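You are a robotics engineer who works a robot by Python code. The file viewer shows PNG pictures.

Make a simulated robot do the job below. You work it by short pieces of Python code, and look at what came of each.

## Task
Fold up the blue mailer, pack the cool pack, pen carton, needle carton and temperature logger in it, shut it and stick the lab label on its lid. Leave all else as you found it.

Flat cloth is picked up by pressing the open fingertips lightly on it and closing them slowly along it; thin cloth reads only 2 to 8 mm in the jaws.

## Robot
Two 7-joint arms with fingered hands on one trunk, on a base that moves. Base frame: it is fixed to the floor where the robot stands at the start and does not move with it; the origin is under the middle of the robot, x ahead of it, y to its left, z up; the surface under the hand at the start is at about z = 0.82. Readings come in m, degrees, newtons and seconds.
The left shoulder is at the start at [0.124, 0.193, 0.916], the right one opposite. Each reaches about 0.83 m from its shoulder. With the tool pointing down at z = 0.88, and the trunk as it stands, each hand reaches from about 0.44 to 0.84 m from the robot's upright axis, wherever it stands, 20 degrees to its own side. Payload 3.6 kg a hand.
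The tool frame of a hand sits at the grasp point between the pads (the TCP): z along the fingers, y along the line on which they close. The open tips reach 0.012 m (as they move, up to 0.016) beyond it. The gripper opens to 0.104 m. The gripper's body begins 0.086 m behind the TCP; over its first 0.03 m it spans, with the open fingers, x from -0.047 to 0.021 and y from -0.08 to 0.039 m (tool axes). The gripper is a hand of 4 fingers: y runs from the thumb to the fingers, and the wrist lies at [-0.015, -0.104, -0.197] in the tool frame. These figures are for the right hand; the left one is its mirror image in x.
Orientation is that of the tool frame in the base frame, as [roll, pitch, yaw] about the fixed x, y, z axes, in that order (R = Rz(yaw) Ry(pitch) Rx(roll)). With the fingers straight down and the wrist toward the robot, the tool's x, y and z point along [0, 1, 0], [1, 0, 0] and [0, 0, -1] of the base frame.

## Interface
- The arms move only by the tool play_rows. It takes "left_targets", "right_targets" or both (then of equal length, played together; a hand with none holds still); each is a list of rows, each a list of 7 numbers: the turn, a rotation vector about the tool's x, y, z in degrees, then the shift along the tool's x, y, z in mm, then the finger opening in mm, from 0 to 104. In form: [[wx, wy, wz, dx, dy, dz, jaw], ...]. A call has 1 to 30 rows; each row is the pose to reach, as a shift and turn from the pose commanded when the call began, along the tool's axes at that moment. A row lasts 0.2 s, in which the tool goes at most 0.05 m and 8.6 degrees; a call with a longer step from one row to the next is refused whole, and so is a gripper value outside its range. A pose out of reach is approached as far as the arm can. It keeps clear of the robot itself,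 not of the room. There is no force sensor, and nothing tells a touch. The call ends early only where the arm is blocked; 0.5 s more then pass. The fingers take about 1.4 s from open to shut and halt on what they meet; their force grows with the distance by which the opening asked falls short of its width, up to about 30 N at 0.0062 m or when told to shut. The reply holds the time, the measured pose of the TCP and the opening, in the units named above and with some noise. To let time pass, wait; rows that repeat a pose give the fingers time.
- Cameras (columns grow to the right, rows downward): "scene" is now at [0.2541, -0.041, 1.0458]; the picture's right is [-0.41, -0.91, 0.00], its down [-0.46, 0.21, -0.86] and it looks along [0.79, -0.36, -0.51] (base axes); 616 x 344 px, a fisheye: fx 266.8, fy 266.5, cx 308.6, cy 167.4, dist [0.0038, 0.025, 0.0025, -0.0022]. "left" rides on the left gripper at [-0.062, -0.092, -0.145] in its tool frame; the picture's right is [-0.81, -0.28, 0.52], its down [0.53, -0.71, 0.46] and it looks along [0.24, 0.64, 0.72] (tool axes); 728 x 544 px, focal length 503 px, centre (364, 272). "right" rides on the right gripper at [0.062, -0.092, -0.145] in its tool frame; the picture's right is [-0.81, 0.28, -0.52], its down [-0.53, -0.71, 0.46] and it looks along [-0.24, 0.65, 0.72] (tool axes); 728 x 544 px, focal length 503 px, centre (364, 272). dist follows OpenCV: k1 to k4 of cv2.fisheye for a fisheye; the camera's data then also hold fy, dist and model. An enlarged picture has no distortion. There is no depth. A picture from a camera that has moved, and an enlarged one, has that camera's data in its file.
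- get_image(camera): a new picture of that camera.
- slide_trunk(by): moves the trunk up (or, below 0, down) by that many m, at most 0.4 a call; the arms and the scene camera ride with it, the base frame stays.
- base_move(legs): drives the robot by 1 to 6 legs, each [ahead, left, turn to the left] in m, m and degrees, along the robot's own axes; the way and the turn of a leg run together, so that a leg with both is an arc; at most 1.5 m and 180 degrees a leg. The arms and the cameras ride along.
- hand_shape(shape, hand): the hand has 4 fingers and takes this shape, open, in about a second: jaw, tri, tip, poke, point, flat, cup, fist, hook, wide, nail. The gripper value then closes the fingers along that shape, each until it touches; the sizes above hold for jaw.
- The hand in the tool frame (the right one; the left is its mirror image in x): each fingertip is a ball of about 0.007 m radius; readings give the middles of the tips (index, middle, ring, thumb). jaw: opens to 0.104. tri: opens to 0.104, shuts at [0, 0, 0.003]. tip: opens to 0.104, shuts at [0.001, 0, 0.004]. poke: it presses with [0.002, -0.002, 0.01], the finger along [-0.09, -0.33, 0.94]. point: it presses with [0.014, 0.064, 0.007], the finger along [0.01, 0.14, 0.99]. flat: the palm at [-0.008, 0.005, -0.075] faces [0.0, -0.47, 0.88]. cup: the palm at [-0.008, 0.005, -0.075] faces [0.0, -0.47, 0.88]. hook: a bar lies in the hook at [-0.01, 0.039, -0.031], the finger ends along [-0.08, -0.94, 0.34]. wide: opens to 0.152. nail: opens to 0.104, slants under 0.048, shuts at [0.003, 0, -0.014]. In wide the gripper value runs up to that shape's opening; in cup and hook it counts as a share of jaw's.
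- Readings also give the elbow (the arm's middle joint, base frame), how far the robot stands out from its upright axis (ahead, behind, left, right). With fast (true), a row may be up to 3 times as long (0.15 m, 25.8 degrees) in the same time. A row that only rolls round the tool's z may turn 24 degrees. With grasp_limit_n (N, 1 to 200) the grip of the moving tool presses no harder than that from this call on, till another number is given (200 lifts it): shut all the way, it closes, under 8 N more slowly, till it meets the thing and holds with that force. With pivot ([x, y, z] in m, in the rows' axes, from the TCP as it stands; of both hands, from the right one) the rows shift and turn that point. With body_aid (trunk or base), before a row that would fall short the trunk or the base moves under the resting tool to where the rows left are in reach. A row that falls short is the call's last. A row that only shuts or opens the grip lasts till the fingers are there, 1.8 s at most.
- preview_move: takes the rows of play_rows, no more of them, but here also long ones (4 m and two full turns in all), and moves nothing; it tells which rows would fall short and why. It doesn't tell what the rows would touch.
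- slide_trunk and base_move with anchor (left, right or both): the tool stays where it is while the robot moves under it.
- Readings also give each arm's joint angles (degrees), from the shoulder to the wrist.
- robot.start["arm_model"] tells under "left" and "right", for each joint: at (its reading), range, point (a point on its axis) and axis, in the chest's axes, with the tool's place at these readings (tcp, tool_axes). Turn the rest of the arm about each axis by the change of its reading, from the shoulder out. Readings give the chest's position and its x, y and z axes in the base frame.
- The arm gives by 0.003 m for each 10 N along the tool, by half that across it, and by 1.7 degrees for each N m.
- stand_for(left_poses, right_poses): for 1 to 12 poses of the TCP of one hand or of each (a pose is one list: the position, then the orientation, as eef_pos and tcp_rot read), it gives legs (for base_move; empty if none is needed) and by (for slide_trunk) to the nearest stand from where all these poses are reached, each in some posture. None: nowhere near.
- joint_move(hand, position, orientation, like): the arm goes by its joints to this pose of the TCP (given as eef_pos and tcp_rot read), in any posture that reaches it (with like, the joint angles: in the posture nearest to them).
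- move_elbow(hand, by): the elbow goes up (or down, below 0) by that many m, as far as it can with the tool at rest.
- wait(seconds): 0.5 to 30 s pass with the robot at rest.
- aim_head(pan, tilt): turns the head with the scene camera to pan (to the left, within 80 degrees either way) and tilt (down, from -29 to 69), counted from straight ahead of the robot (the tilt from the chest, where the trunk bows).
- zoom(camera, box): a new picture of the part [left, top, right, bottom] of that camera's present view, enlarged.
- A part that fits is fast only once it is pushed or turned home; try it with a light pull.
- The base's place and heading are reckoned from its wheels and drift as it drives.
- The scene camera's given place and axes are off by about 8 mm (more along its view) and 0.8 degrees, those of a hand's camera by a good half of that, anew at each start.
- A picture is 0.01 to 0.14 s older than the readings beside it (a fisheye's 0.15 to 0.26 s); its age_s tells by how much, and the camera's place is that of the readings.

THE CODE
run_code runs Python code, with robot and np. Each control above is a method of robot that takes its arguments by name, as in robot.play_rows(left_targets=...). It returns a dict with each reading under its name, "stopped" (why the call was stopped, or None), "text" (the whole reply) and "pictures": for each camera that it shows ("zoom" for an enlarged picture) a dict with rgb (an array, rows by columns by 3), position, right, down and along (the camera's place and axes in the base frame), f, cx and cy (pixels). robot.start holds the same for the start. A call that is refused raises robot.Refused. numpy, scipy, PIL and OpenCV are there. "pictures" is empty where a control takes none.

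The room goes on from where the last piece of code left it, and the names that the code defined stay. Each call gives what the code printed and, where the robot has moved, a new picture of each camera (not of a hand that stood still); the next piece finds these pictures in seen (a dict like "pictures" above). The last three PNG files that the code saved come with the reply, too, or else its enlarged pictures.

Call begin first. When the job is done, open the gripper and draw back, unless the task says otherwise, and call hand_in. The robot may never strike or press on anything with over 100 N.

Request:
begin()

```text
The code runs in /workdir/runs/start0.
time_s: 0.0
left_eef_pos: [0.4374, 0.2095, 0.9859]
left_tcp_rot: [180.0, 0.0, 90.1]
left_finger_gap: 0.1039
left_shape: jaw
left_fingertips: [[-0.0057, 0.0578, 0.0028], [0.0108, 0.059, 0.0043], [0.0281, 0.0599, -0.0001], [-0.0002, -0.0596, 0.0025]]
left_joint angles: [152.5, 57.3, -51.6, 122.3, 95.3, -115.2, 63.2]
left_elbow: [0.2924, 0.4404, 0.9956]
right_eef_pos: [0.3991, -0.2243, 1.0712]
right_tcp_rot: [180.0, 0.0, 89.9]
right_finger_gap: 0.1035
right_shape: jaw
right_fingertips: [[0.0058, 0.058, 0.0023], [-0.0106, 0.0585, 0.004], [-0.0279, 0.0595, -0.0004], [0.0, -0.0594, 0.0021]]
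right_joint angles: [50.6, 129.9, 45.1, 109.4, 125.2, -86.7, 43.3]
right_elbow: [0.1127, -0.4173, 1.1314]
trunk travel left (down, up): [-0.15, 0.386]
robot x, y, heading: [0.0046, 0.0001, -0.1]
stands out: [0.513, 0.299, 0.518, 0.497]
chest position: [0.1085, -0.0005, 0.9294]
chest axes: [[0.7391, 0.0, -0.6736], [0.0, 1.0, 0.0], [0.6736, 0.0, 0.7391]]
head pan, tilt: [-24.4, 30.3]
at 0 s; pictures: scene, right, left
```

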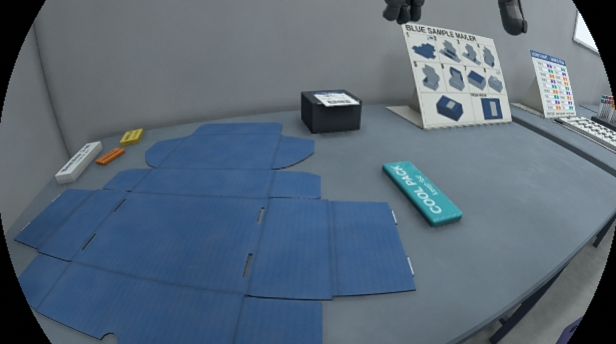

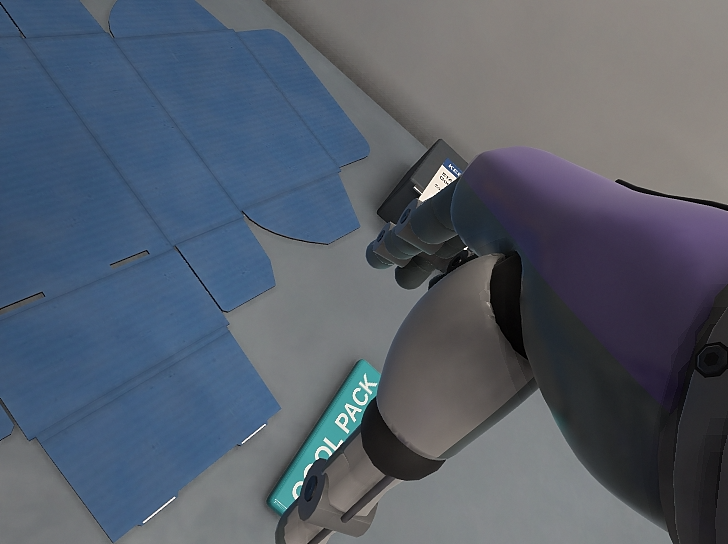

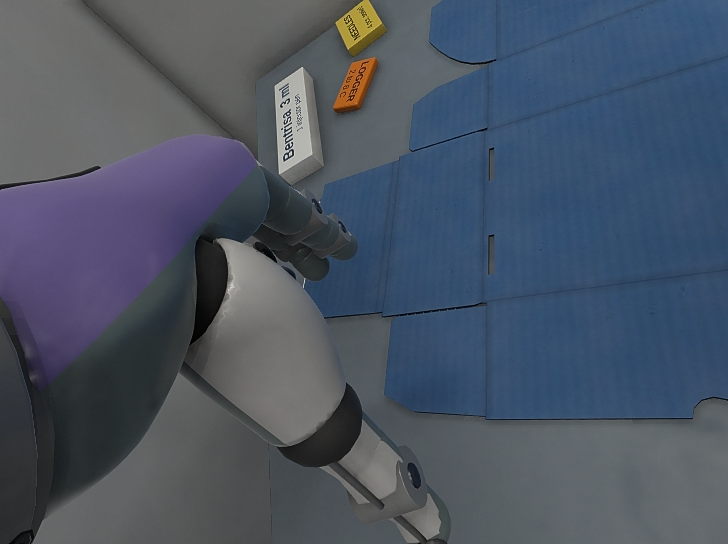

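```python
import json
print({k:v for k,v in robot.start.items() if k not in('pictures','text')})
r=robot.zoom(camera='scene',box=[395,15,525,135])
from PIL import Image
Image.fromarray(r['pictures']['zoom']['rgb']).save('z1.png')
print({k:v for k,v in r['pictures']['zoom'].items() if k!='rgb'})
r=robot.zoom(camera='scene',box=[290,75,375,140])
Image.fromarray(r['pictures']['zoom']['rgb']).save('z2.png')
```

```text
{'stopped': None, 'time_s': 0.0, 'left_eef_pos': [0.4374, 0.2095, 0.9859], 'left_tcp_rot': [180.0, 0.0, 90.1], 'left_finger_gap': 0.1039, 'left_shape': 'jaw', 'left_fingertips': [[-0.0057, 0.0578, 0.0028], [0.0108, 0.059, 0.0043], [0.0281, 0.0599, -0.0001], [-0.0002, -0.0596, 0.0025]], 'left_joint angles': [152.5, 57.3, -51.6, 122.3, 95.3, -115.2, 63.2], 'left_elbow': [0.2924, 0.4404, 0.9956], 'right_eef_pos': [0.3991, -0.2243, 1.0712], 'right_tcp_rot': [180.0, 0.0, 89.9], 'right_finger_gap': 0.1035, 'right_shape': 'jaw', 'right_fingertips': [[0.0058, 0.058, 0.0023], [-0.0106, 0.0585, 0.004], [-0.0279, 0.0595, -0.0004], [0.0, -0.0594, 0.0021]], 'right_joint angles': [50.6, 129.9, 45.1, 109.4, 125.2, -86.7, 43.3], 'right_elbow': [0.1127, -0.4173, 1.1314], 'trunk travel left (down, up)': [-0.15, 0.386], 'robot x, y, heading': [0.0046, 0.0001, -0.1], 'stands out': [0.513, 0.299, 0.518, 0.497], 'chest position': [0.1085, -0.0005, 0.9294], 'chest axes': [[0.7391, 0.0, -0.6736], [0.0, 1.0, 0.0], [0.6736, 0.0, 0.7391]], 'head pan, tilt': [-24.4, 30.3], 'arm_model': {'left': {'at': [152.5, 57.28, -51.57, 122.31, 95.3, -115.17, 63.16], 'range': [[-66.0, 170.0], [-23.0, 147.0], [-147.0, 147.0], [2.0, 144.0], [-164.0, 164.0], [-115.0, 115.0], [-172.0, 172.0]], 'point': [[0.02, 0.1246, 0.0], [0.02, 0.1926, 0.0], [0.0434, 0.2714, 0.0449], [0.0907, 0.4428, 0.175], [0.0614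, 0.3825, 0.2447], [-0.0056, 0.2243, 0.3387], [0.0485, 0.2243, 0.3286]], 'axis': [[0.0, -1.0, 0.0], [-0.887, 0.0, 0.4618], [-0.2496, -0.8414, -0.4794], [0.9363, -0.3359, 0.1021], [0.3421, 0.8076, -0.4804], [-0.1651, -0.4516, -0.8768], [-0.9827, -0.0001, 0.1851]], 'slides': [False, False, False, False, False, False, False], 'tcp': [0.2045, 0.2093, 0.2633], 'tool_axes': [[-0.0002, 1.0, -0.0002], [0.7392, 0.0002, 0.6734], [0.6734, 0.0, -0.7392]]}, 'right': {'at': [50.57, 129.92, 45.08, 109.45, 125.17, -86.65, 43.28], 'range': [[-66.0, 170.0], [-23.0, 147.0], [-147.0, 147.0], [2.0, 144.0], [-164.0, 164.0], [-115.0, 115.0], [-172.0, 172.0]], 'point': [[0.02, -0.1246, 0.0], [0.02, -0.1926, 0.0], [-0.0264, -0.2644, 0.0381], [-0.1338, -0.4187, 0.1531], [-0.1294, -0.3723, 0.2378], [-0.0917, -0.2384, 0.3757], [-0.0377, -0.2385, 0.3655]], 'axis': [[0.0, -1.0, 0.0], [-0.6351, 0.0, -0.7724], [-0.4957, -0.767, 0.4075], [-0.868, 0.4531, -0.203], [0.1924, 0.6838, 0.7039], [0.1258, -0.7285, 0.6734], [0.9828, -0.001, -0.1847]], 'slides': [False, False, False, False, False, False, False], 'tcp': [0.1183, -0.2236, 0.3003], 'tool_axes': [[0.0011, 1.0, 0.0005], [0.7389, -0.0011, 0.6738], [0.6738, -0.0003, -0.7389]]}}}
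{'position': array([ 0.2541, -0.041 ,  1.0458]), 'right': array([-0.4137, -0.9104,  0.    ]), 'down': array([-0.4598,  0.2089, -0.8631]), 'along': array([ 0.7858, -0.357 , -0.505 ]), 'f': 725.6, 'cx': -244.8, 'cy': 657.1, 'age_s': 0.208}
at 0 s; pictures: z1.png, z2.png
```

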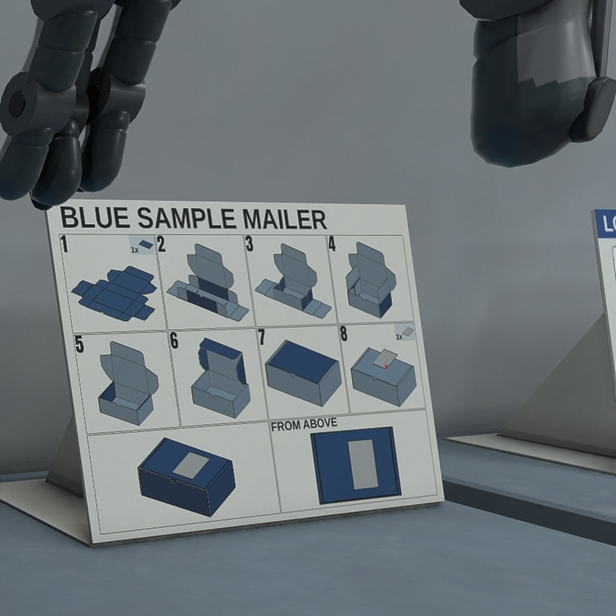

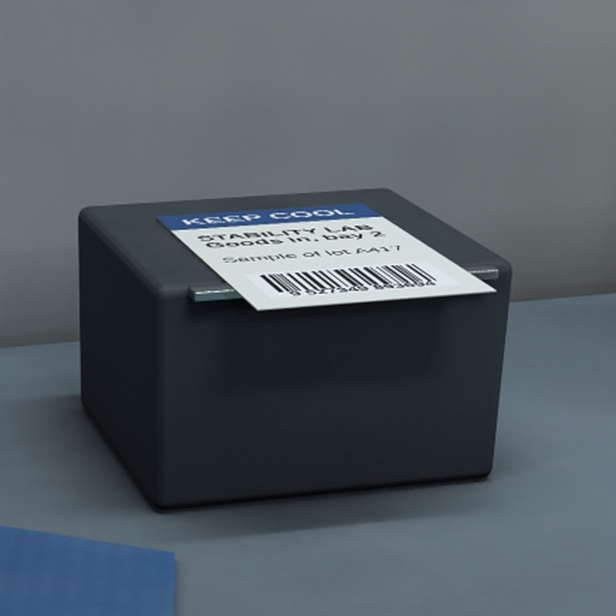

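```python
def Z(cam,box,name):
    r=robot.zoom(camera=cam,box=box)
    p=r['pictures']['zoom']
    Image.fromarray(p['rgb']).save(name)
    return p
Z('scene',[408,30,458,80],'z1.png')
Z('scene',[453,33,508,88],'z2.png')
Z('scene',[415,58,515,128],'z3.png')
```

```text
at 0 s; pictures: z1.png, z2.png, z3.png
```

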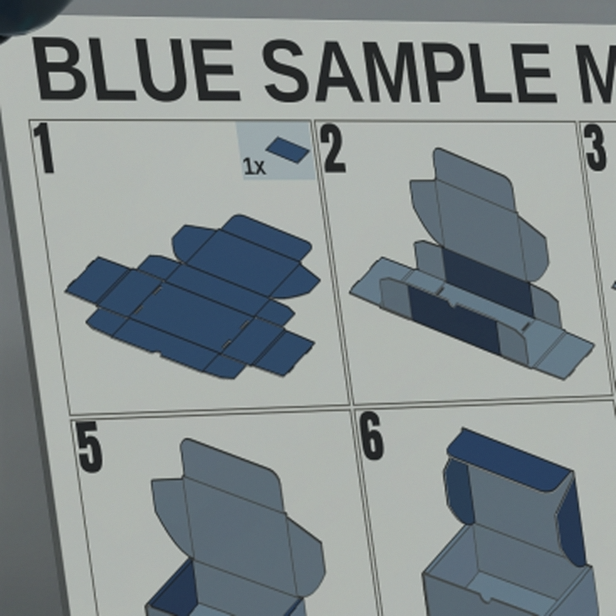

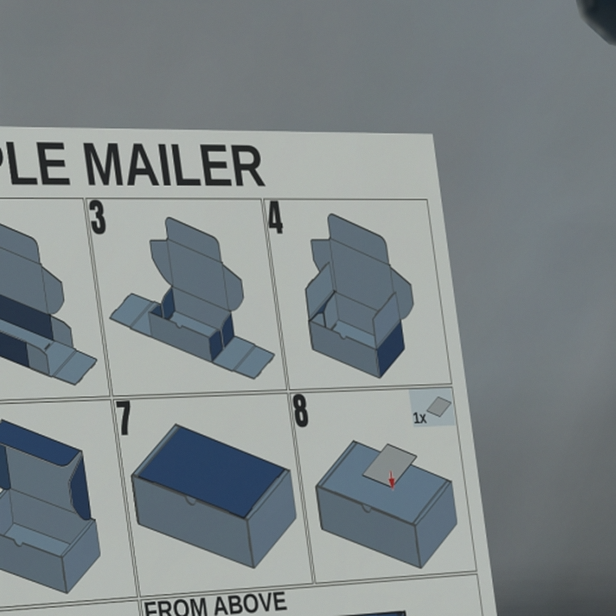

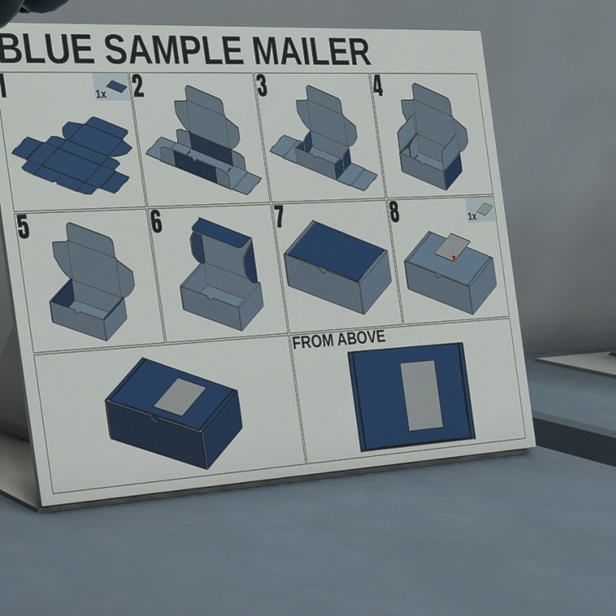

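```python
import cv2, pickle
from scipy.spatial.transform import Rotation as Rot
def info(r):
    for k in ['stopped','time_s','left_eef_pos','left_tcp_rot','left_finger_gap','right_eef_pos','right_tcp_rot','right_finger_gap']:
        print(k,r.get(k),end='; ')
    print()
P0=robot.start['pictures']
print({k:v for k,v in P0['scene'].items() if k!='rgb'})
print({k:v for k,v in P0['left'].items() if k!='rgb'})
r=robot.aim_head(pan=0,tilt=35)
print(r['text'])
r=robot.get_image(camera='scene'); S1=r['pictures']['scene']
print({k:v for k,v in S1.items() if k!='rgb'})
Image.fromarray(S1['rgb']).resize((1232,688),Image.LANCZOS).save('z1.png')
```

```text
{'position': array([ 0.2541, -0.041 ,  1.0458]), 'right': array([-0.4137, -0.9104,  0.    ]), 'down': array([-0.4598,  0.2089, -0.8631]), 'along': array([ 0.7858, -0.357 , -0.505 ]), 'f': 266.8, 'cx': 308.6, 'cy': 167.4, 'fy': 266.5, 'dist': array([ 0.0038,  0.025 ,  0.0025, -0.0022]), 'model': 'fisheye', 'age_s': 0.208}
{'position': array([0.3442, 0.1463, 1.1309]), 'right': array([-0.2749, -0.8107, -0.517 ]), 'down': array([-0.7136,  0.5323, -0.4554]), 'along': array([ 0.6444,  0.2437, -0.7248]), 'f': 502.7, 'cx': 364.0, 'cy': 272.0, 'age_s': 0.121}
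time_s: 1.3
left_eef_pos: [0.4374, 0.2095, 0.9859]
left_tcp_rot: [180.0, 0.0, 90.1]
left_finger_gap: 0.1039
left_shape: jaw
left_fingertips: [[-0.0057, 0.0578, 0.0028], [0.0108, 0.059, 0.0043], [0.0281, 0.0599, -0.0001], [-0.0002, -0.0596, 0.0025]]
left_joint angles: [152.5, 57.3, -51.6, 122.3, 95.3, -115.2, 63.2]
left_elbow: [0.2924, 0.4404, 0.9956]
right_eef_pos: [0.3991, -0.2243, 1.0712]
right_tcp_rot: [180.0, 0.0, 89.9]
right_finger_gap: 0.1035
right_shape: jaw
right_fingertips: [[0.0058, 0.058, 0.0023], [-0.0106, 0.0585, 0.004], [-0.0279, 0.0595, -0.0004], [0.0, -0.0594, 0.0021]]
right_joint angles: [50.6, 129.9, 45.1, 109.4, 125.2, -86.7, 43.3]
right_elbow: [0.1127, -0.4173, 1.1314]
trunk travel left (down, up): [-0.15, 0.386]
robot x, y, heading: [0.0046, 0.0001, -0.1]
stands out: [0.513, 0.299, 0.518, 0.497]
chest position: [0.1085, -0.0005, 0.9294]
chest axes: [[0.7391, 0.0, -0.6736], [0.0, 1.0, 0.0], [0.6736, 0.0, 0.7391]]
head pan, tilt: [-0.1, 35.1]
{'position': array([ 2.6020e-01, -1.0000e-04,  1.0377e+00]), 'right': array([-0.0017, -1.    ,  0.    ]), 'down': array([-0.5748,  0.001 , -0.8183]), 'along': array([ 0.8183, -0.0014, -0.5748]), 'f': 266.8, 'cx': 308.6, 'cy': 167.4, 'fy': 266.5, 'dist': array([ 0.0038,  0.025 ,  0.0025, -0.0022]), 'model': 'fisheye', 'age_s': 0.19}
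at 1 s; pictures: scene, z1.png
```

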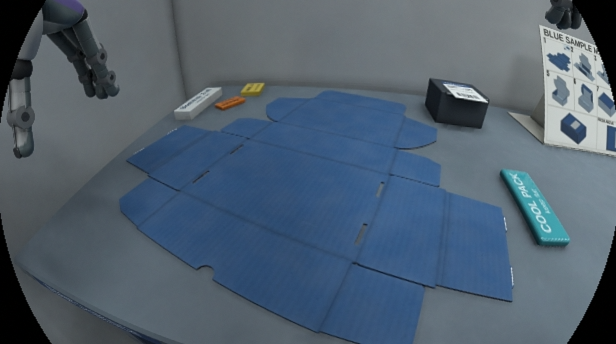

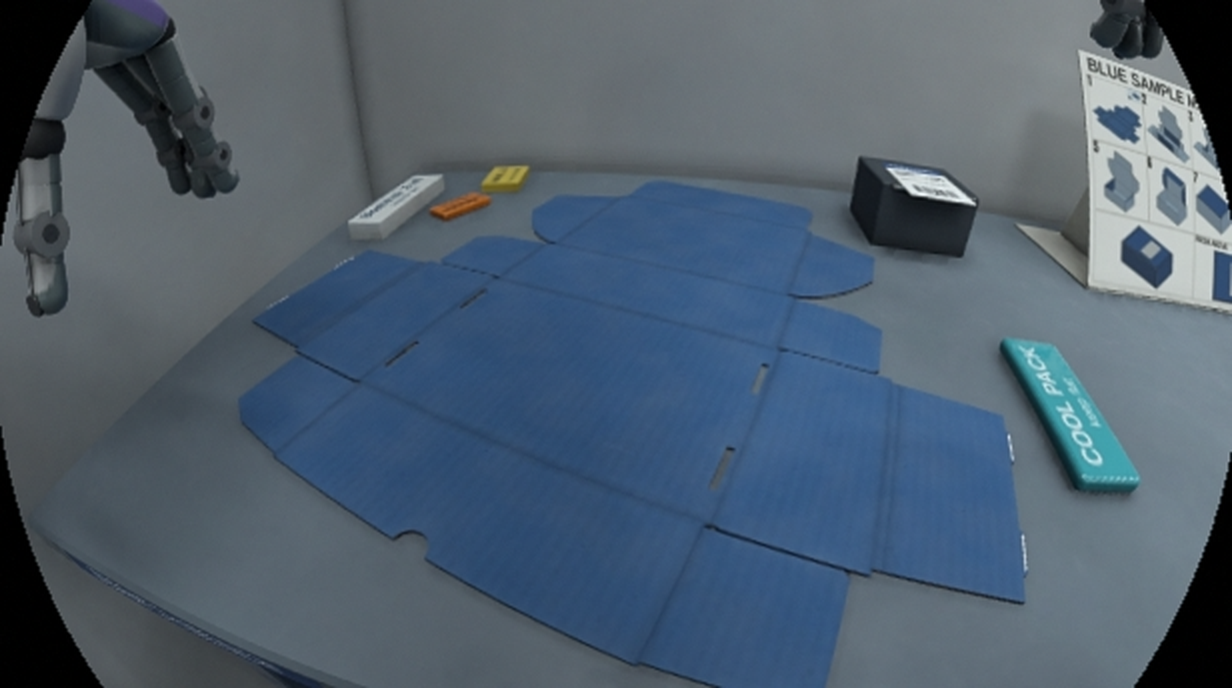

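```python
def proj(p,X):
    X=np.asarray(X,float); sh=X.shape[:-1]; X=X.reshape(-1,3)-np.asarray(p['position'])
    x=X@np.asarray(p['right']); y=X@np.asarray(p['down']); z=X@np.asarray(p['along'])
    if p.get('model')=='fisheye':
        r=np.hypot(x,y); th=np.arctan2(r,z); k=p['dist']
        td=th*(1+k[0]*th**2+k[1]*th**4+k[2]*th**6+k[3]*th**8)
        s=td/np.maximum(r,1e-9)
        u=p['f']*x*s+p['cx']; v=p['fy']*y*s+p['cy']
        u[th>1.5]=-1e4
    else:
        zz=np.where(z>1e-4,z,np.nan)
        u=p['f']*x/zz+p['cx']; v=p['f']*y/zz+p['cy']
        u=np.nan_to_num(u,nan=-1e4); v=np.nan_to_num(v,nan=-1e4)
    return np.stack([u,v],-1).reshape(sh+(2,))
def ray(p,u,v):
    if p.get('model')=='fisheye':
        a=(u-p['cx'])/p['f']; b=(v-p['cy'])/p['fy']; td=np.hypot(a,b); k=p['dist']; th=td
        for i in range(20): th=td/(1+k[0]*th**2+k[1]*th**4+k[2]*th**6+k[3]*th**8)
        d=np.array([np.sin(th)*a/max(td,1e-9),np.sin(th)*b/max(td,1e-9),np.cos(th)])
    else:
        d=np.array([(u-p['cx'])/p['f'],(v-p['cy'])/p['f'],1.]); d/=np.linalg.norm(d)
    return d[0]*np.asarray(p['right'])+d[1]*np.asarray(p['down'])+d[2]*np.asarray(p['along'])
def onz(p,u,v,z):
    d=ray(p,u,v); o=np.asarray(p['position']); return o+d*(z-o[2])/d[2]
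def tri(obs):
    A=np.zeros((3,3)); b=np.zeros(3)
    for p,u,v in obs:
        d=ray(p,u,v); M=np.eye(3)-np.outer(d,d); A+=M; b+=M@np.asarray(p['position'])
    X=np.linalg.solve(A,b)
    res=[np.linalg.norm(np.cross(ray(p,u,v),X-np.asarray(p['position']))) for p,u,v in obs]
    return X,np.round(res,4)
def ortho(p,z,x0,x1,y0,y1,res=0.001,grid=0.05):
    xs=np.arange(x1,x0,-res); ys=np.arange(y1,y0,-res)
    X=np.stack(np.broadcast_arrays(xs[:,None],ys[None,:],z),-1)
    uv=proj(p,X).astype(np.float32)
    im=cv2.remap(p['rgb'],uv[...,0],uv[...,1],cv2.INTER_CUBIC)
    im=np.ascontiguousarray(im)
    if grid:
        ov=im.copy()
        for x in np.arange(np.ceil(x0/grid)*grid,x1,grid):
            i=int(round((x1-x)/res)); cv2.line(ov,(0,i),(im.shape[1],i),(255,255,0),1); cv2.putText(im,'%.2f'%x,(2,i-2),0,0.4,(255,255,255),1);cv2.putText(ov,'%.2f'%x,(2,i-2),0,0.4,(255,255,255),1)
        for y in np.arange(np.ceil(y0/grid)*grid,y1,grid):
            j=int(round((y1-y)/res)); cv2.line(ov,(j,0),(j,im.shape[0]),(255,255,0),1); cv2.putText(im,'%.2f'%y,(j+2,12),0,0.4,(255,255,255),1);cv2.putText(ov,'%.2f'%y,(j+2,12),0,0.4,(255,255,255),1)
        im=cv2.addWeighted(im,0.75,ov,0.25,0)
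    return im
def save(im,n): Image.fromarray(im).save(n)
save(ortho(S1,0.82,0.2,1.1,-0.6,0.55),'z1.png')
save(ortho(P0['left'],0.82,0.2,1.1,-0.6,0.55),'z2.png')
save(ortho(P0['right'],0.82,0.2,1.1,-0.6,0.55),'z3.png')
```

```text
at 1 s; pictures: z1.png, z2.png, z3.png
```

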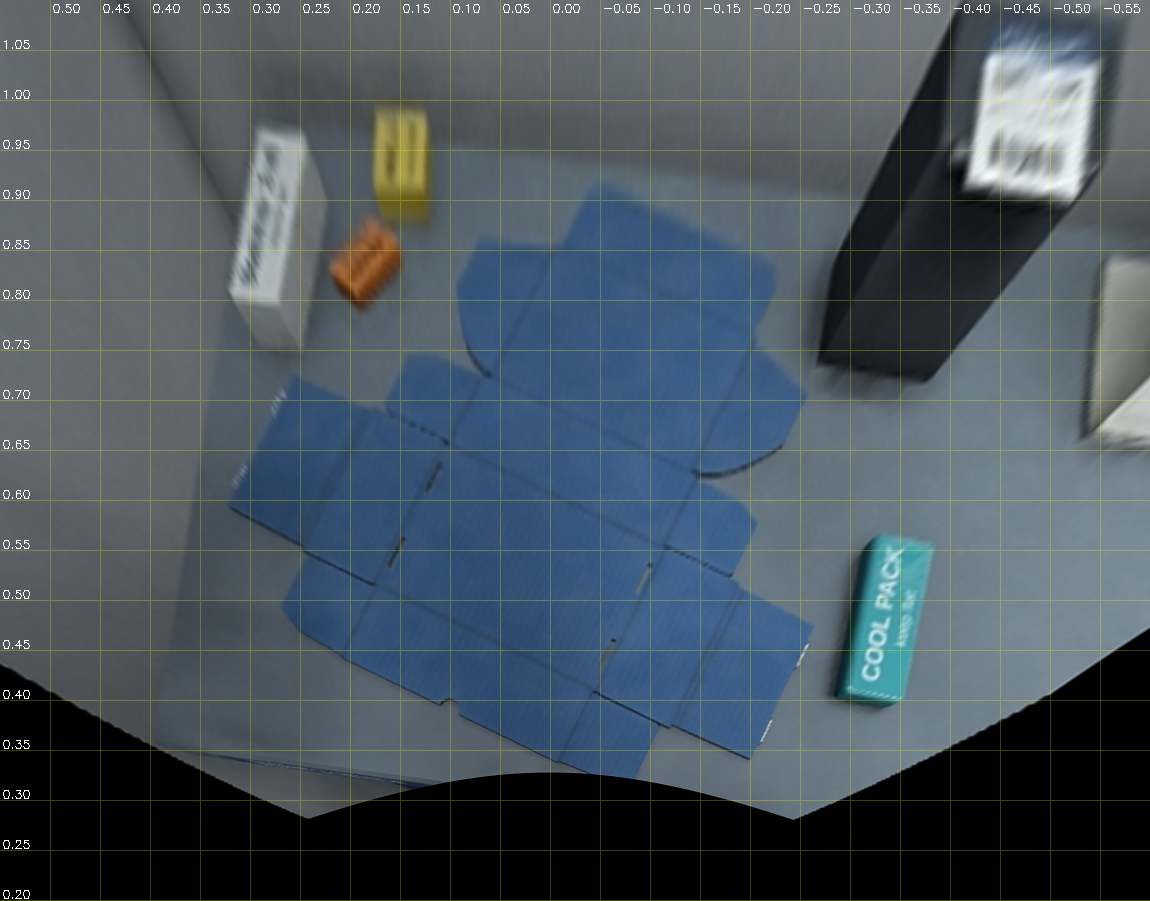

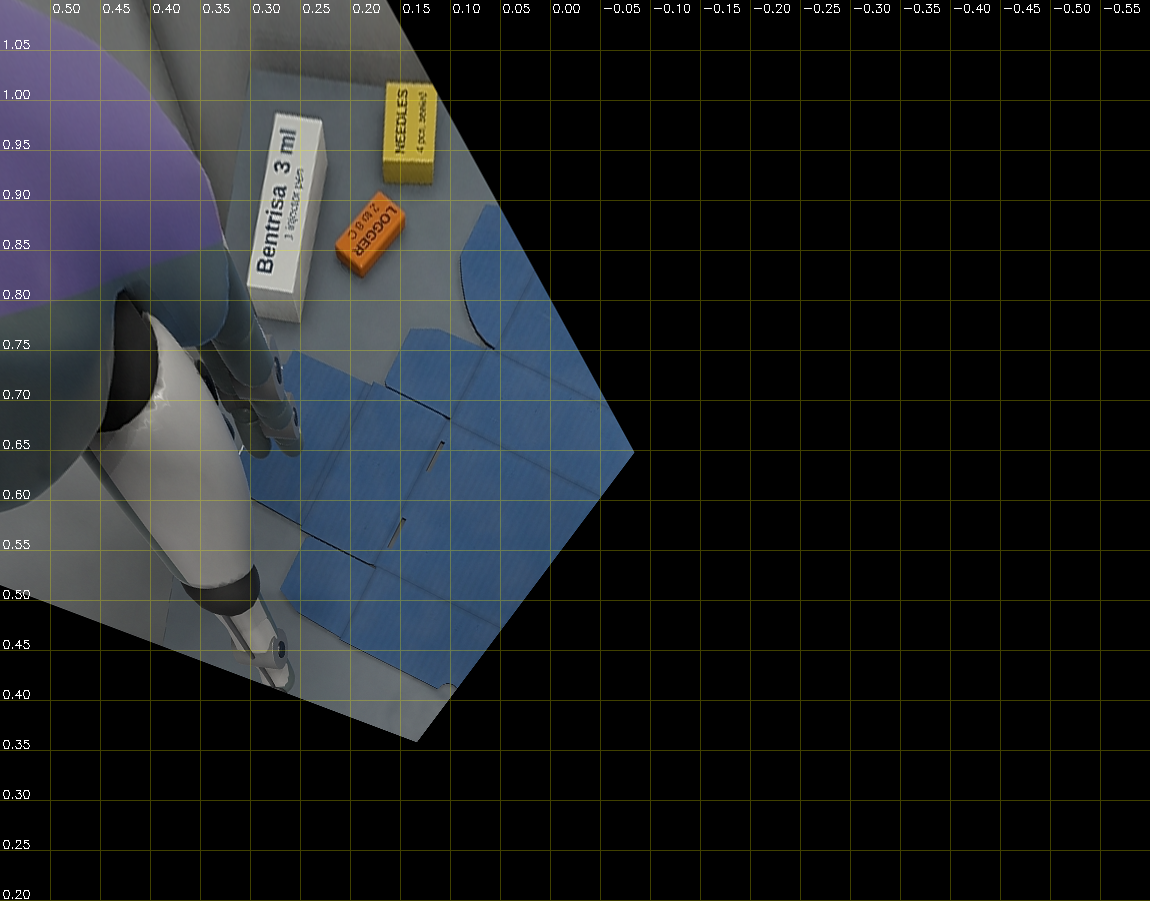

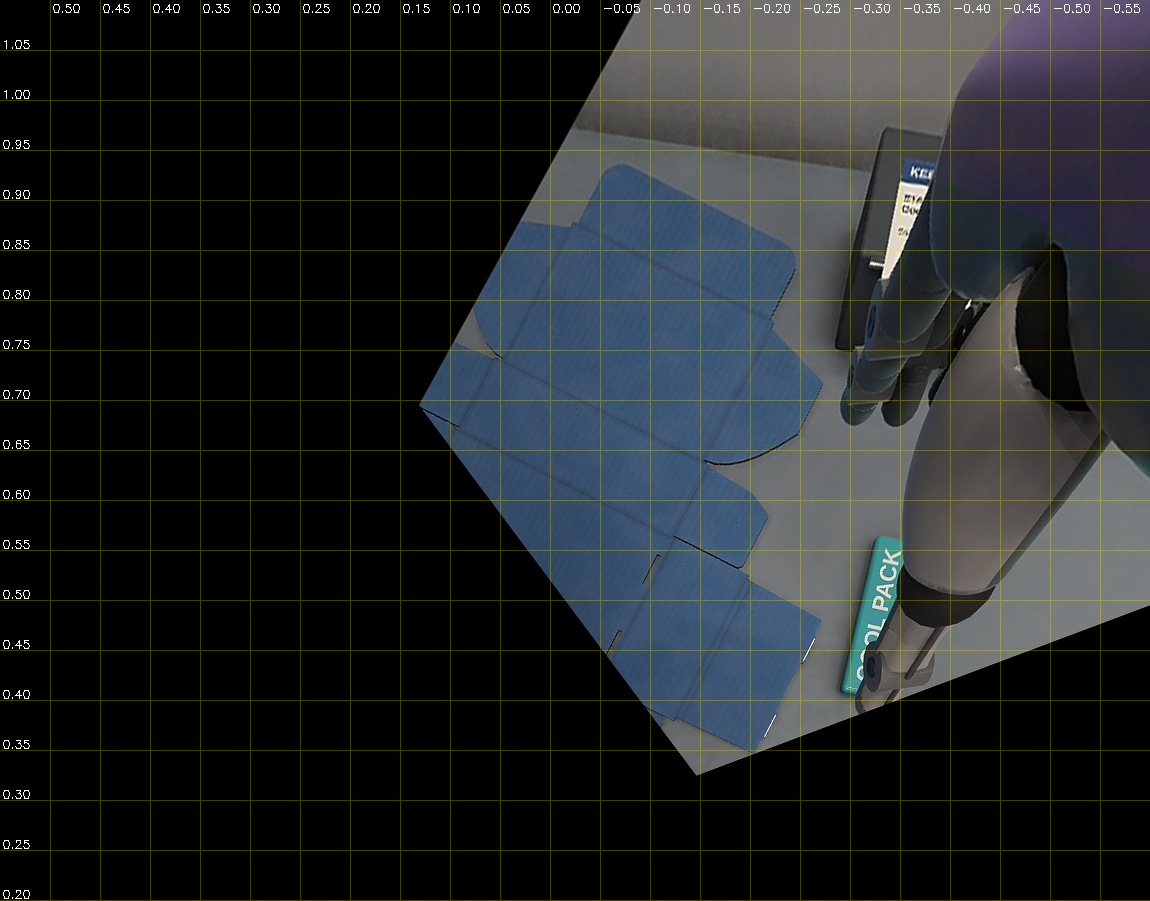

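```python
import datetime
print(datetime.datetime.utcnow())
ims=[]
for pan,tilt in [(60,35),(0,69),(-60,40),(0,45)]:
    robot.aim_head(pan=pan,tilt=tilt)
    p=robot.get_image(camera='scene')['pictures']['scene']; ims.append(p)
save(np.vstack([np.hstack([ims[0]['rgb'],ims[1]['rgb']]),np.hstack([ims[2]['rgb'],ims[3]['rgb']])]),'z1.png')
Z('scene',[400,90,540,230],'z2.png')
Z('scene',[100,60,260,220],'z3.png')
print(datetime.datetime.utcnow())
```

```text
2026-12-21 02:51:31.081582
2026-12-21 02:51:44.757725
at 9 s; pictures: scene, z1.png, z2.png, z3.png
```

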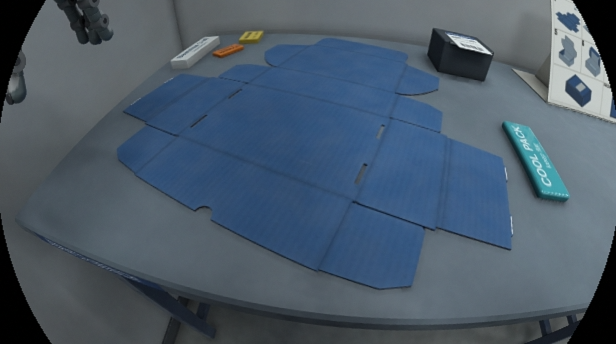

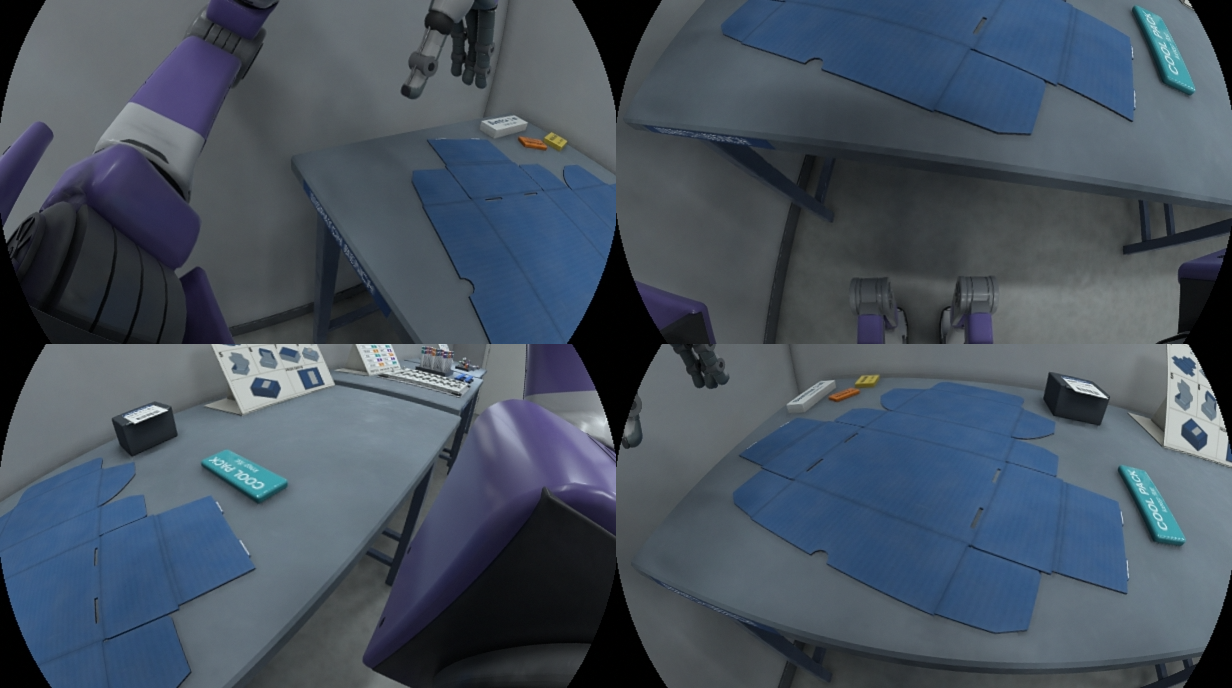

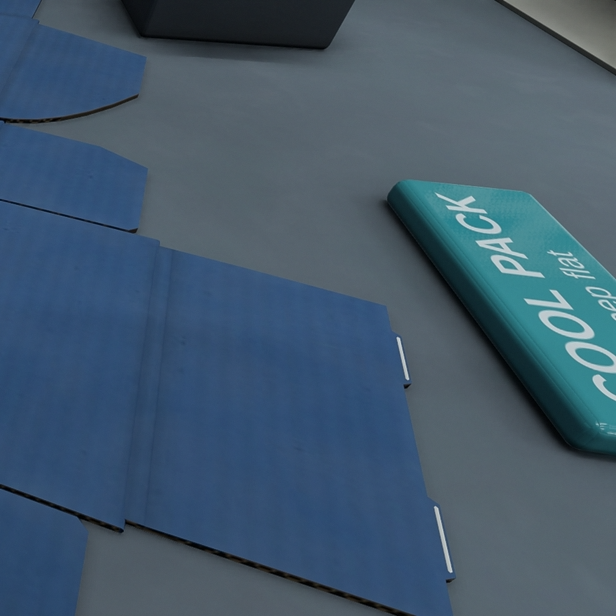

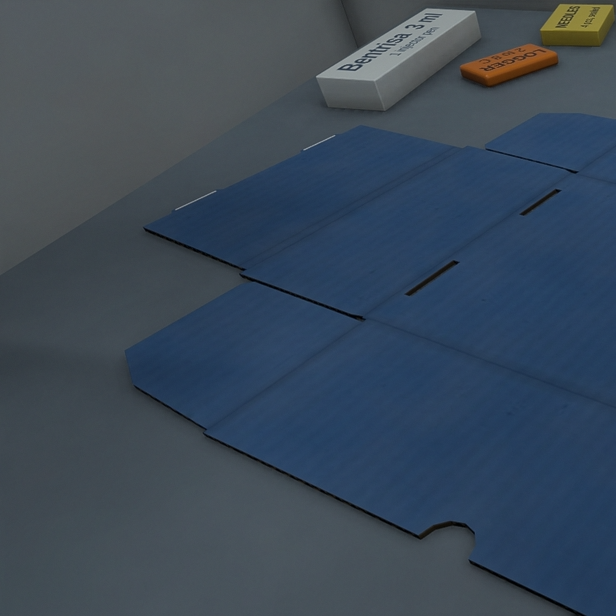

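```python
a,b,c,d=ims
print('left wall floor seam')
for u,v in [(810-616,160),(790-616,230),(768-616,335)]: print(onz(b,u,v,0.0).round(3), onz(b,u-8,v,0.08).round(3))
for u,v in [(240,331),(300,314),(360,293)]: print(onz(a,u,v,0.08).round(3))
print('table edge')
for u,v in [(628-616,120),(800-616,146),(1000-616,180),(1200-616,203)]: print(onz(b,u,v,0.82).round(3))
print(onz(a,293,157,0.82))
for u,v in [(330,620-344),(440,450-344),(462,413-344),(335,385-344)]: print(onz(c,u,v,0.82).round(3))
# room corner in the left camera and the scene
print(tri([(P0['left'],256,145)],) if False else '')
for p,u,v in [(S1,180,60),(S1,172,10),(a,487,110),(a,500,30)]:
    dd=ray(p,u,v); print(p['position'],np.degrees(np.arctan2(dd[1],dd[0])))
for u,v in [(256,145),(85,0)]:
    dd=ray(P0['left'],u,v); print(P0['left']['position'],np.degrees(np.arctan2(dd[1],dd[0])))
save(ortho(b,0.82,0.1,0.7,-0.6,0.55),'z1.png')
save(ortho(c,0.82,0.1,1.1,-1.0,0.15),'z2.png')
import inspect
print([m for m in dir(robot) if not m.startswith('_')])
```

```text
left wall floor seam
[0.643 0.492 0.   ] [0.609 0.488 0.08 ]
[0.338 0.542 0.   ] [0.326 0.533 0.08 ]
[-0.104  0.62   0.   ] [-0.085  0.606  0.08 ]
[0.165 0.497 0.08 ]
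[0.393 0.46  0.08 ]
[0.639 0.417 0.08 ]
table edge
[0.356 0.386 0.82 ]
[0.307 0.096 0.82 ]
[ 0.28  -0.052  0.82 ]
[ 0.253 -0.268  0.82 ]
[0.36082882 0.3873691  0.82      ]
[ 0.247 -0.18   0.82 ]
[ 0.207 -0.584  0.82 ]
[ 0.168 -0.921  0.82 ]
[ 0.592 -0.919  0.82 ]

[ 2.6020e-01 -1.0000e-04  1.0377e+00] 26.941707171313187
[ 2.6020e-01 -1.0000e-04  1.0377e+00] 27.120569169792542
[0.212  0.0836 1.0377] 20.3929966433275
[0.212  0.0836 1.0377] 21.611916434512136
[0.3442 0.1463 1.1309] 17.779701067782053
[0.3442 0.1463 1.1309] 18.924484296836432
['Refused', 'start']
at 9 s; pictures: z1.png, z2.png
```

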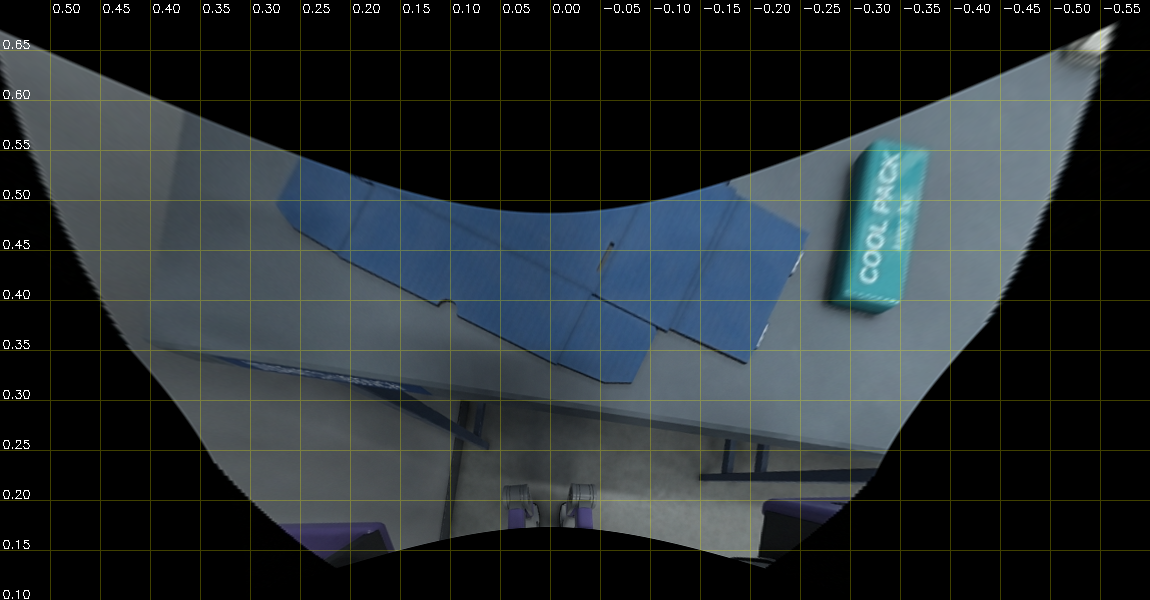

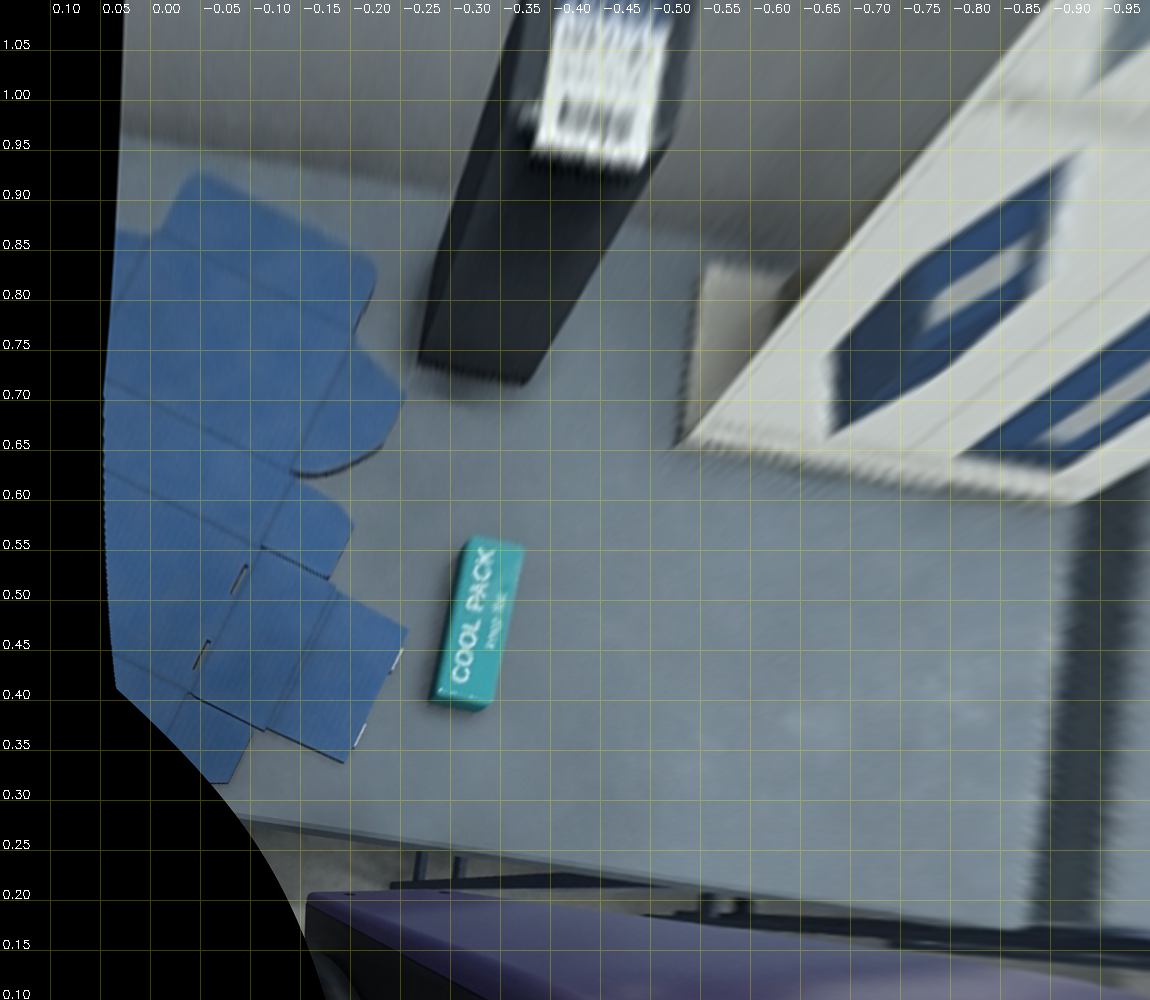

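```python
ims=[]
for pan,tilt in [(-80,60),(-80,20),(80,60),(-30,65)]:
    robot.aim_head(pan=pan,tilt=tilt)
    p=robot.get_image(camera='scene')['pictures']['scene']; ims.append(p)
save(np.vstack([np.hstack([ims[0]['rgb'],ims[1]['rgb']]),np.hstack([ims[2]['rgb'],ims[3]['rgb']])]),'z1.png')
r=robot.aim_head(pan=0,tilt=45)
```

```text
at 20 s; pictures: scene, z1.png
```

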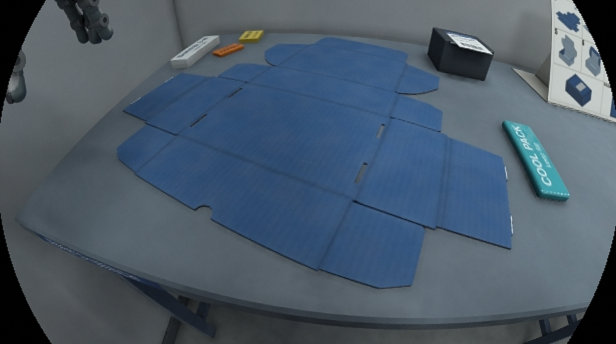

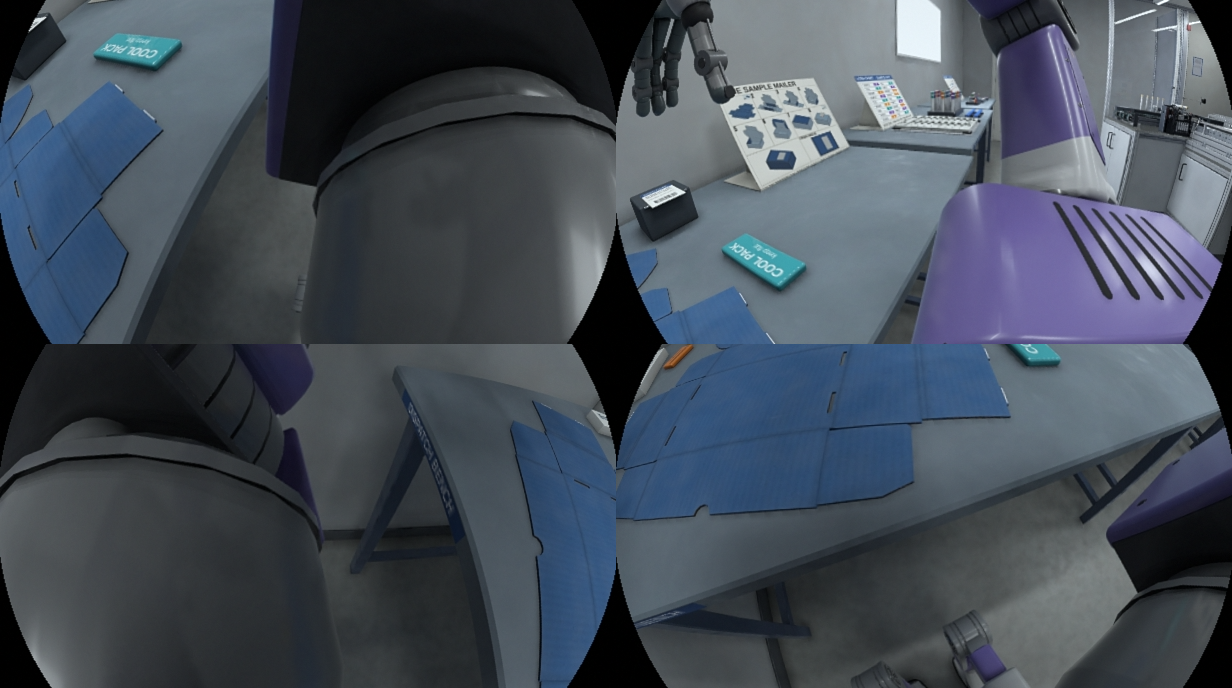

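```python
from scipy.spatial.transform import Slerp
np.set_printoptions(precision=4,suppress=True,linewidth=160)
ST={'r':r}
def rpy2R(a): return Rot.from_euler('xyz',a,degrees=True).as_matrix()
def R2rpy(R): return Rot.from_matrix(R).as_euler('xyz',degrees=True)
def upd(r):
    ST['r']=r; return r
def meas(h,r=None):
    r=r or ST['r']; return np.array(r[h+'_eef_pos']),rpy2R(r[h+'_tcp_rot'])
CMD={}
def sync(h=None,jaw=None):
    for hh in ([h] if h else ['left','right']):
        p,R=meas(hh); j=CMD[hh][2] if hh in CMD else 104
        CMD[hh]=[p,R,j if jaw is None else jaw]
sync()
def show(r=None):
    r=r or ST['r']
    if r.get('stopped'): print('STOPPED',r['stopped'])
    for h in ['left','right']:
        p,R=meas(h,r); e=(p-CMD[h][0])*1000; er=np.degrees(Rot.from_matrix(R@CMD[h][1].T).as_rotvec())
        print(h,p,r[h+'_tcp_rot'],'gap',r[h+'_finger_gap'],r[h+'_shape'],'err',e.round(1),er.round(1),'elb',r[h+'_elbow'],'q',r[h+'_joint angles'])
def interp(p0,R0,p1,R1,n):
    rv=Rot.from_matrix(R1@R0.T).as_rotvec()
    return [(p0+(p1-p0)*t,Rot.from_rotvec(rv*t).as_matrix()@R0) for t in np.arange(1,n+1)/n]
def nsteps(p0,R0,p1,R1,step,ang):
    return max(1,int(np.ceil(max(np.linalg.norm(p1-p0)/step,np.degrees(Rot.from_matrix(R1@R0.T).magnitude())/ang)-1e-6)))
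def rows_of(h,poses):
    p0,R0,_=CMD[h]
    return [[float(x) for x in list(np.degrees(Rot.from_matrix(R0.T@R).as_rotvec()))+list(R0.T@(p-p0)*1000)+[j]] for p,R,j in poses]
def play(left=None,right=None,**kw):
    d={h:list(v) for h,v in (('left',left),('right',right)) if v}
    n=max(len(v) for v in d.values())
    for h in d: d[h]+= [d[h][-1]]*(n-len(d[h]))
    for i in range(0,n,30):
        a={h+'_targets':rows_of(h,v[i:i+30]) for h,v in d.items()}
        r=upd(robot.play_rows(**a,**kw))
        for h,v in d.items():
            p,R,j=v[i:i+30][-1]; CMD[h]=[np.array(p),np.array(R),j]
        if r['stopped']:
            print('STOPPED:',r['stopped']); print(r['text'][:600])
            for h in d: sync(h)
            return False
    return True
def path(h,wps,step=0.03,ang=7,start=None):
    p0,R0,j0=start or CMD[h]; out=[]
    for w in wps:
        p1=p0 if w[0] is None else np.array(w[0],float); R1=R0 if len(w)<2 or w[1] is None else w[1]; j1=j0 if len(w)<3 or w[2] is None else w[2]
        n=nsteps(p0,R0,p1,R1,step,ang)
        out+=[(p,R,j1) for p,R in interp(p0,R0,p1,R1,n)]
        p0,R0,j0=p1,R1,j1
    return out
def go(h,p=None,R=None,j=None,step=0.03,ang=7,**kw):
    return play(**{h:path(h,[(p,R,j)],step,ang)},**kw)
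def preview(h,wps):
    p0,R0,j0=CMD[h]; poses=[(np.array(w[0]),w[1],j0) for w in wps]
    r=robot.preview_move(**{h+'_targets':rows_of(h,poses)}); return r['text']
def Rz(a): return Rot.from_euler('z',a,degrees=True).as_matrix()
def Ry(a): return Rot.from_euler('y',a,degrees=True).as_matrix()
def Rx(a): return Rot.from_euler('x',a,degrees=True).as_matrix()
RD=np.array([[0,1,0],[1,0,0],[0,0,-1.]]).T
def pic(c):
    r=robot.get_image(camera=c); p=r['pictures'][c]; 
    if 'left_eef_pos' in r: upd(r)
    p['r']={k:v for k,v in ST['r'].items() if k not in('pictures','text')}; p['cam']=c
    return p
r=upd(robot.base_move(legs=[[-0.07,-0.15,0],[0,0,-8.5]])); print(r['text']); sync()
```

```text
time_s: 22.2
left_eef_pos: [0.3945, -0.0023, 0.9867]
left_tcp_rot: [-180.0, 0.0, 81.7]
left_finger_gap: 0.1039
left_shape: jaw
left_fingertips: [[-0.0057, 0.0578, 0.0028], [0.0108, 0.059, 0.0043], [0.0281, 0.0599, -0.0001], [-0.0002, -0.0596, 0.0025]]
left_joint angles: [152.5, 57.3, -51.6, 122.3, 95.3, -115.2, 63.2]
left_elbow: [0.2854, 0.2473, 0.9995]
right_eef_pos: [0.2911, -0.426, 1.0728]
right_tcp_rot: [180.0, 0.0, 81.4]
right_finger_gap: 0.1035
right_shape: jaw
right_fingertips: [[0.0058, 0.058, 0.0023], [-0.0106, 0.0585, 0.004], [-0.0279, 0.0595, -0.0004], [0.0, -0.0594, 0.0021]]
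right_joint angles: [50.6, 129.9, 45.1, 109.5, 125.2, -86.6, 43.3]
right_elbow: [-0.0219, -0.5762, 1.1329]
trunk travel left (down, up): [-0.15, 0.386]
robot x, y, heading: [-0.0738, -0.144, -8.6]
stands out: [0.513, 0.299, 0.518, 0.497]
chest position: [0.0378, -0.1617, 0.9294]
chest axes: [[0.7311, -0.1082, -0.6736], [0.1463, 0.9892, -0.0001], [0.6664, -0.0985, 0.7391]]
head pan, tilt: [-0.1, 45.0]
at 22 s; pictures: scene, right, left
```

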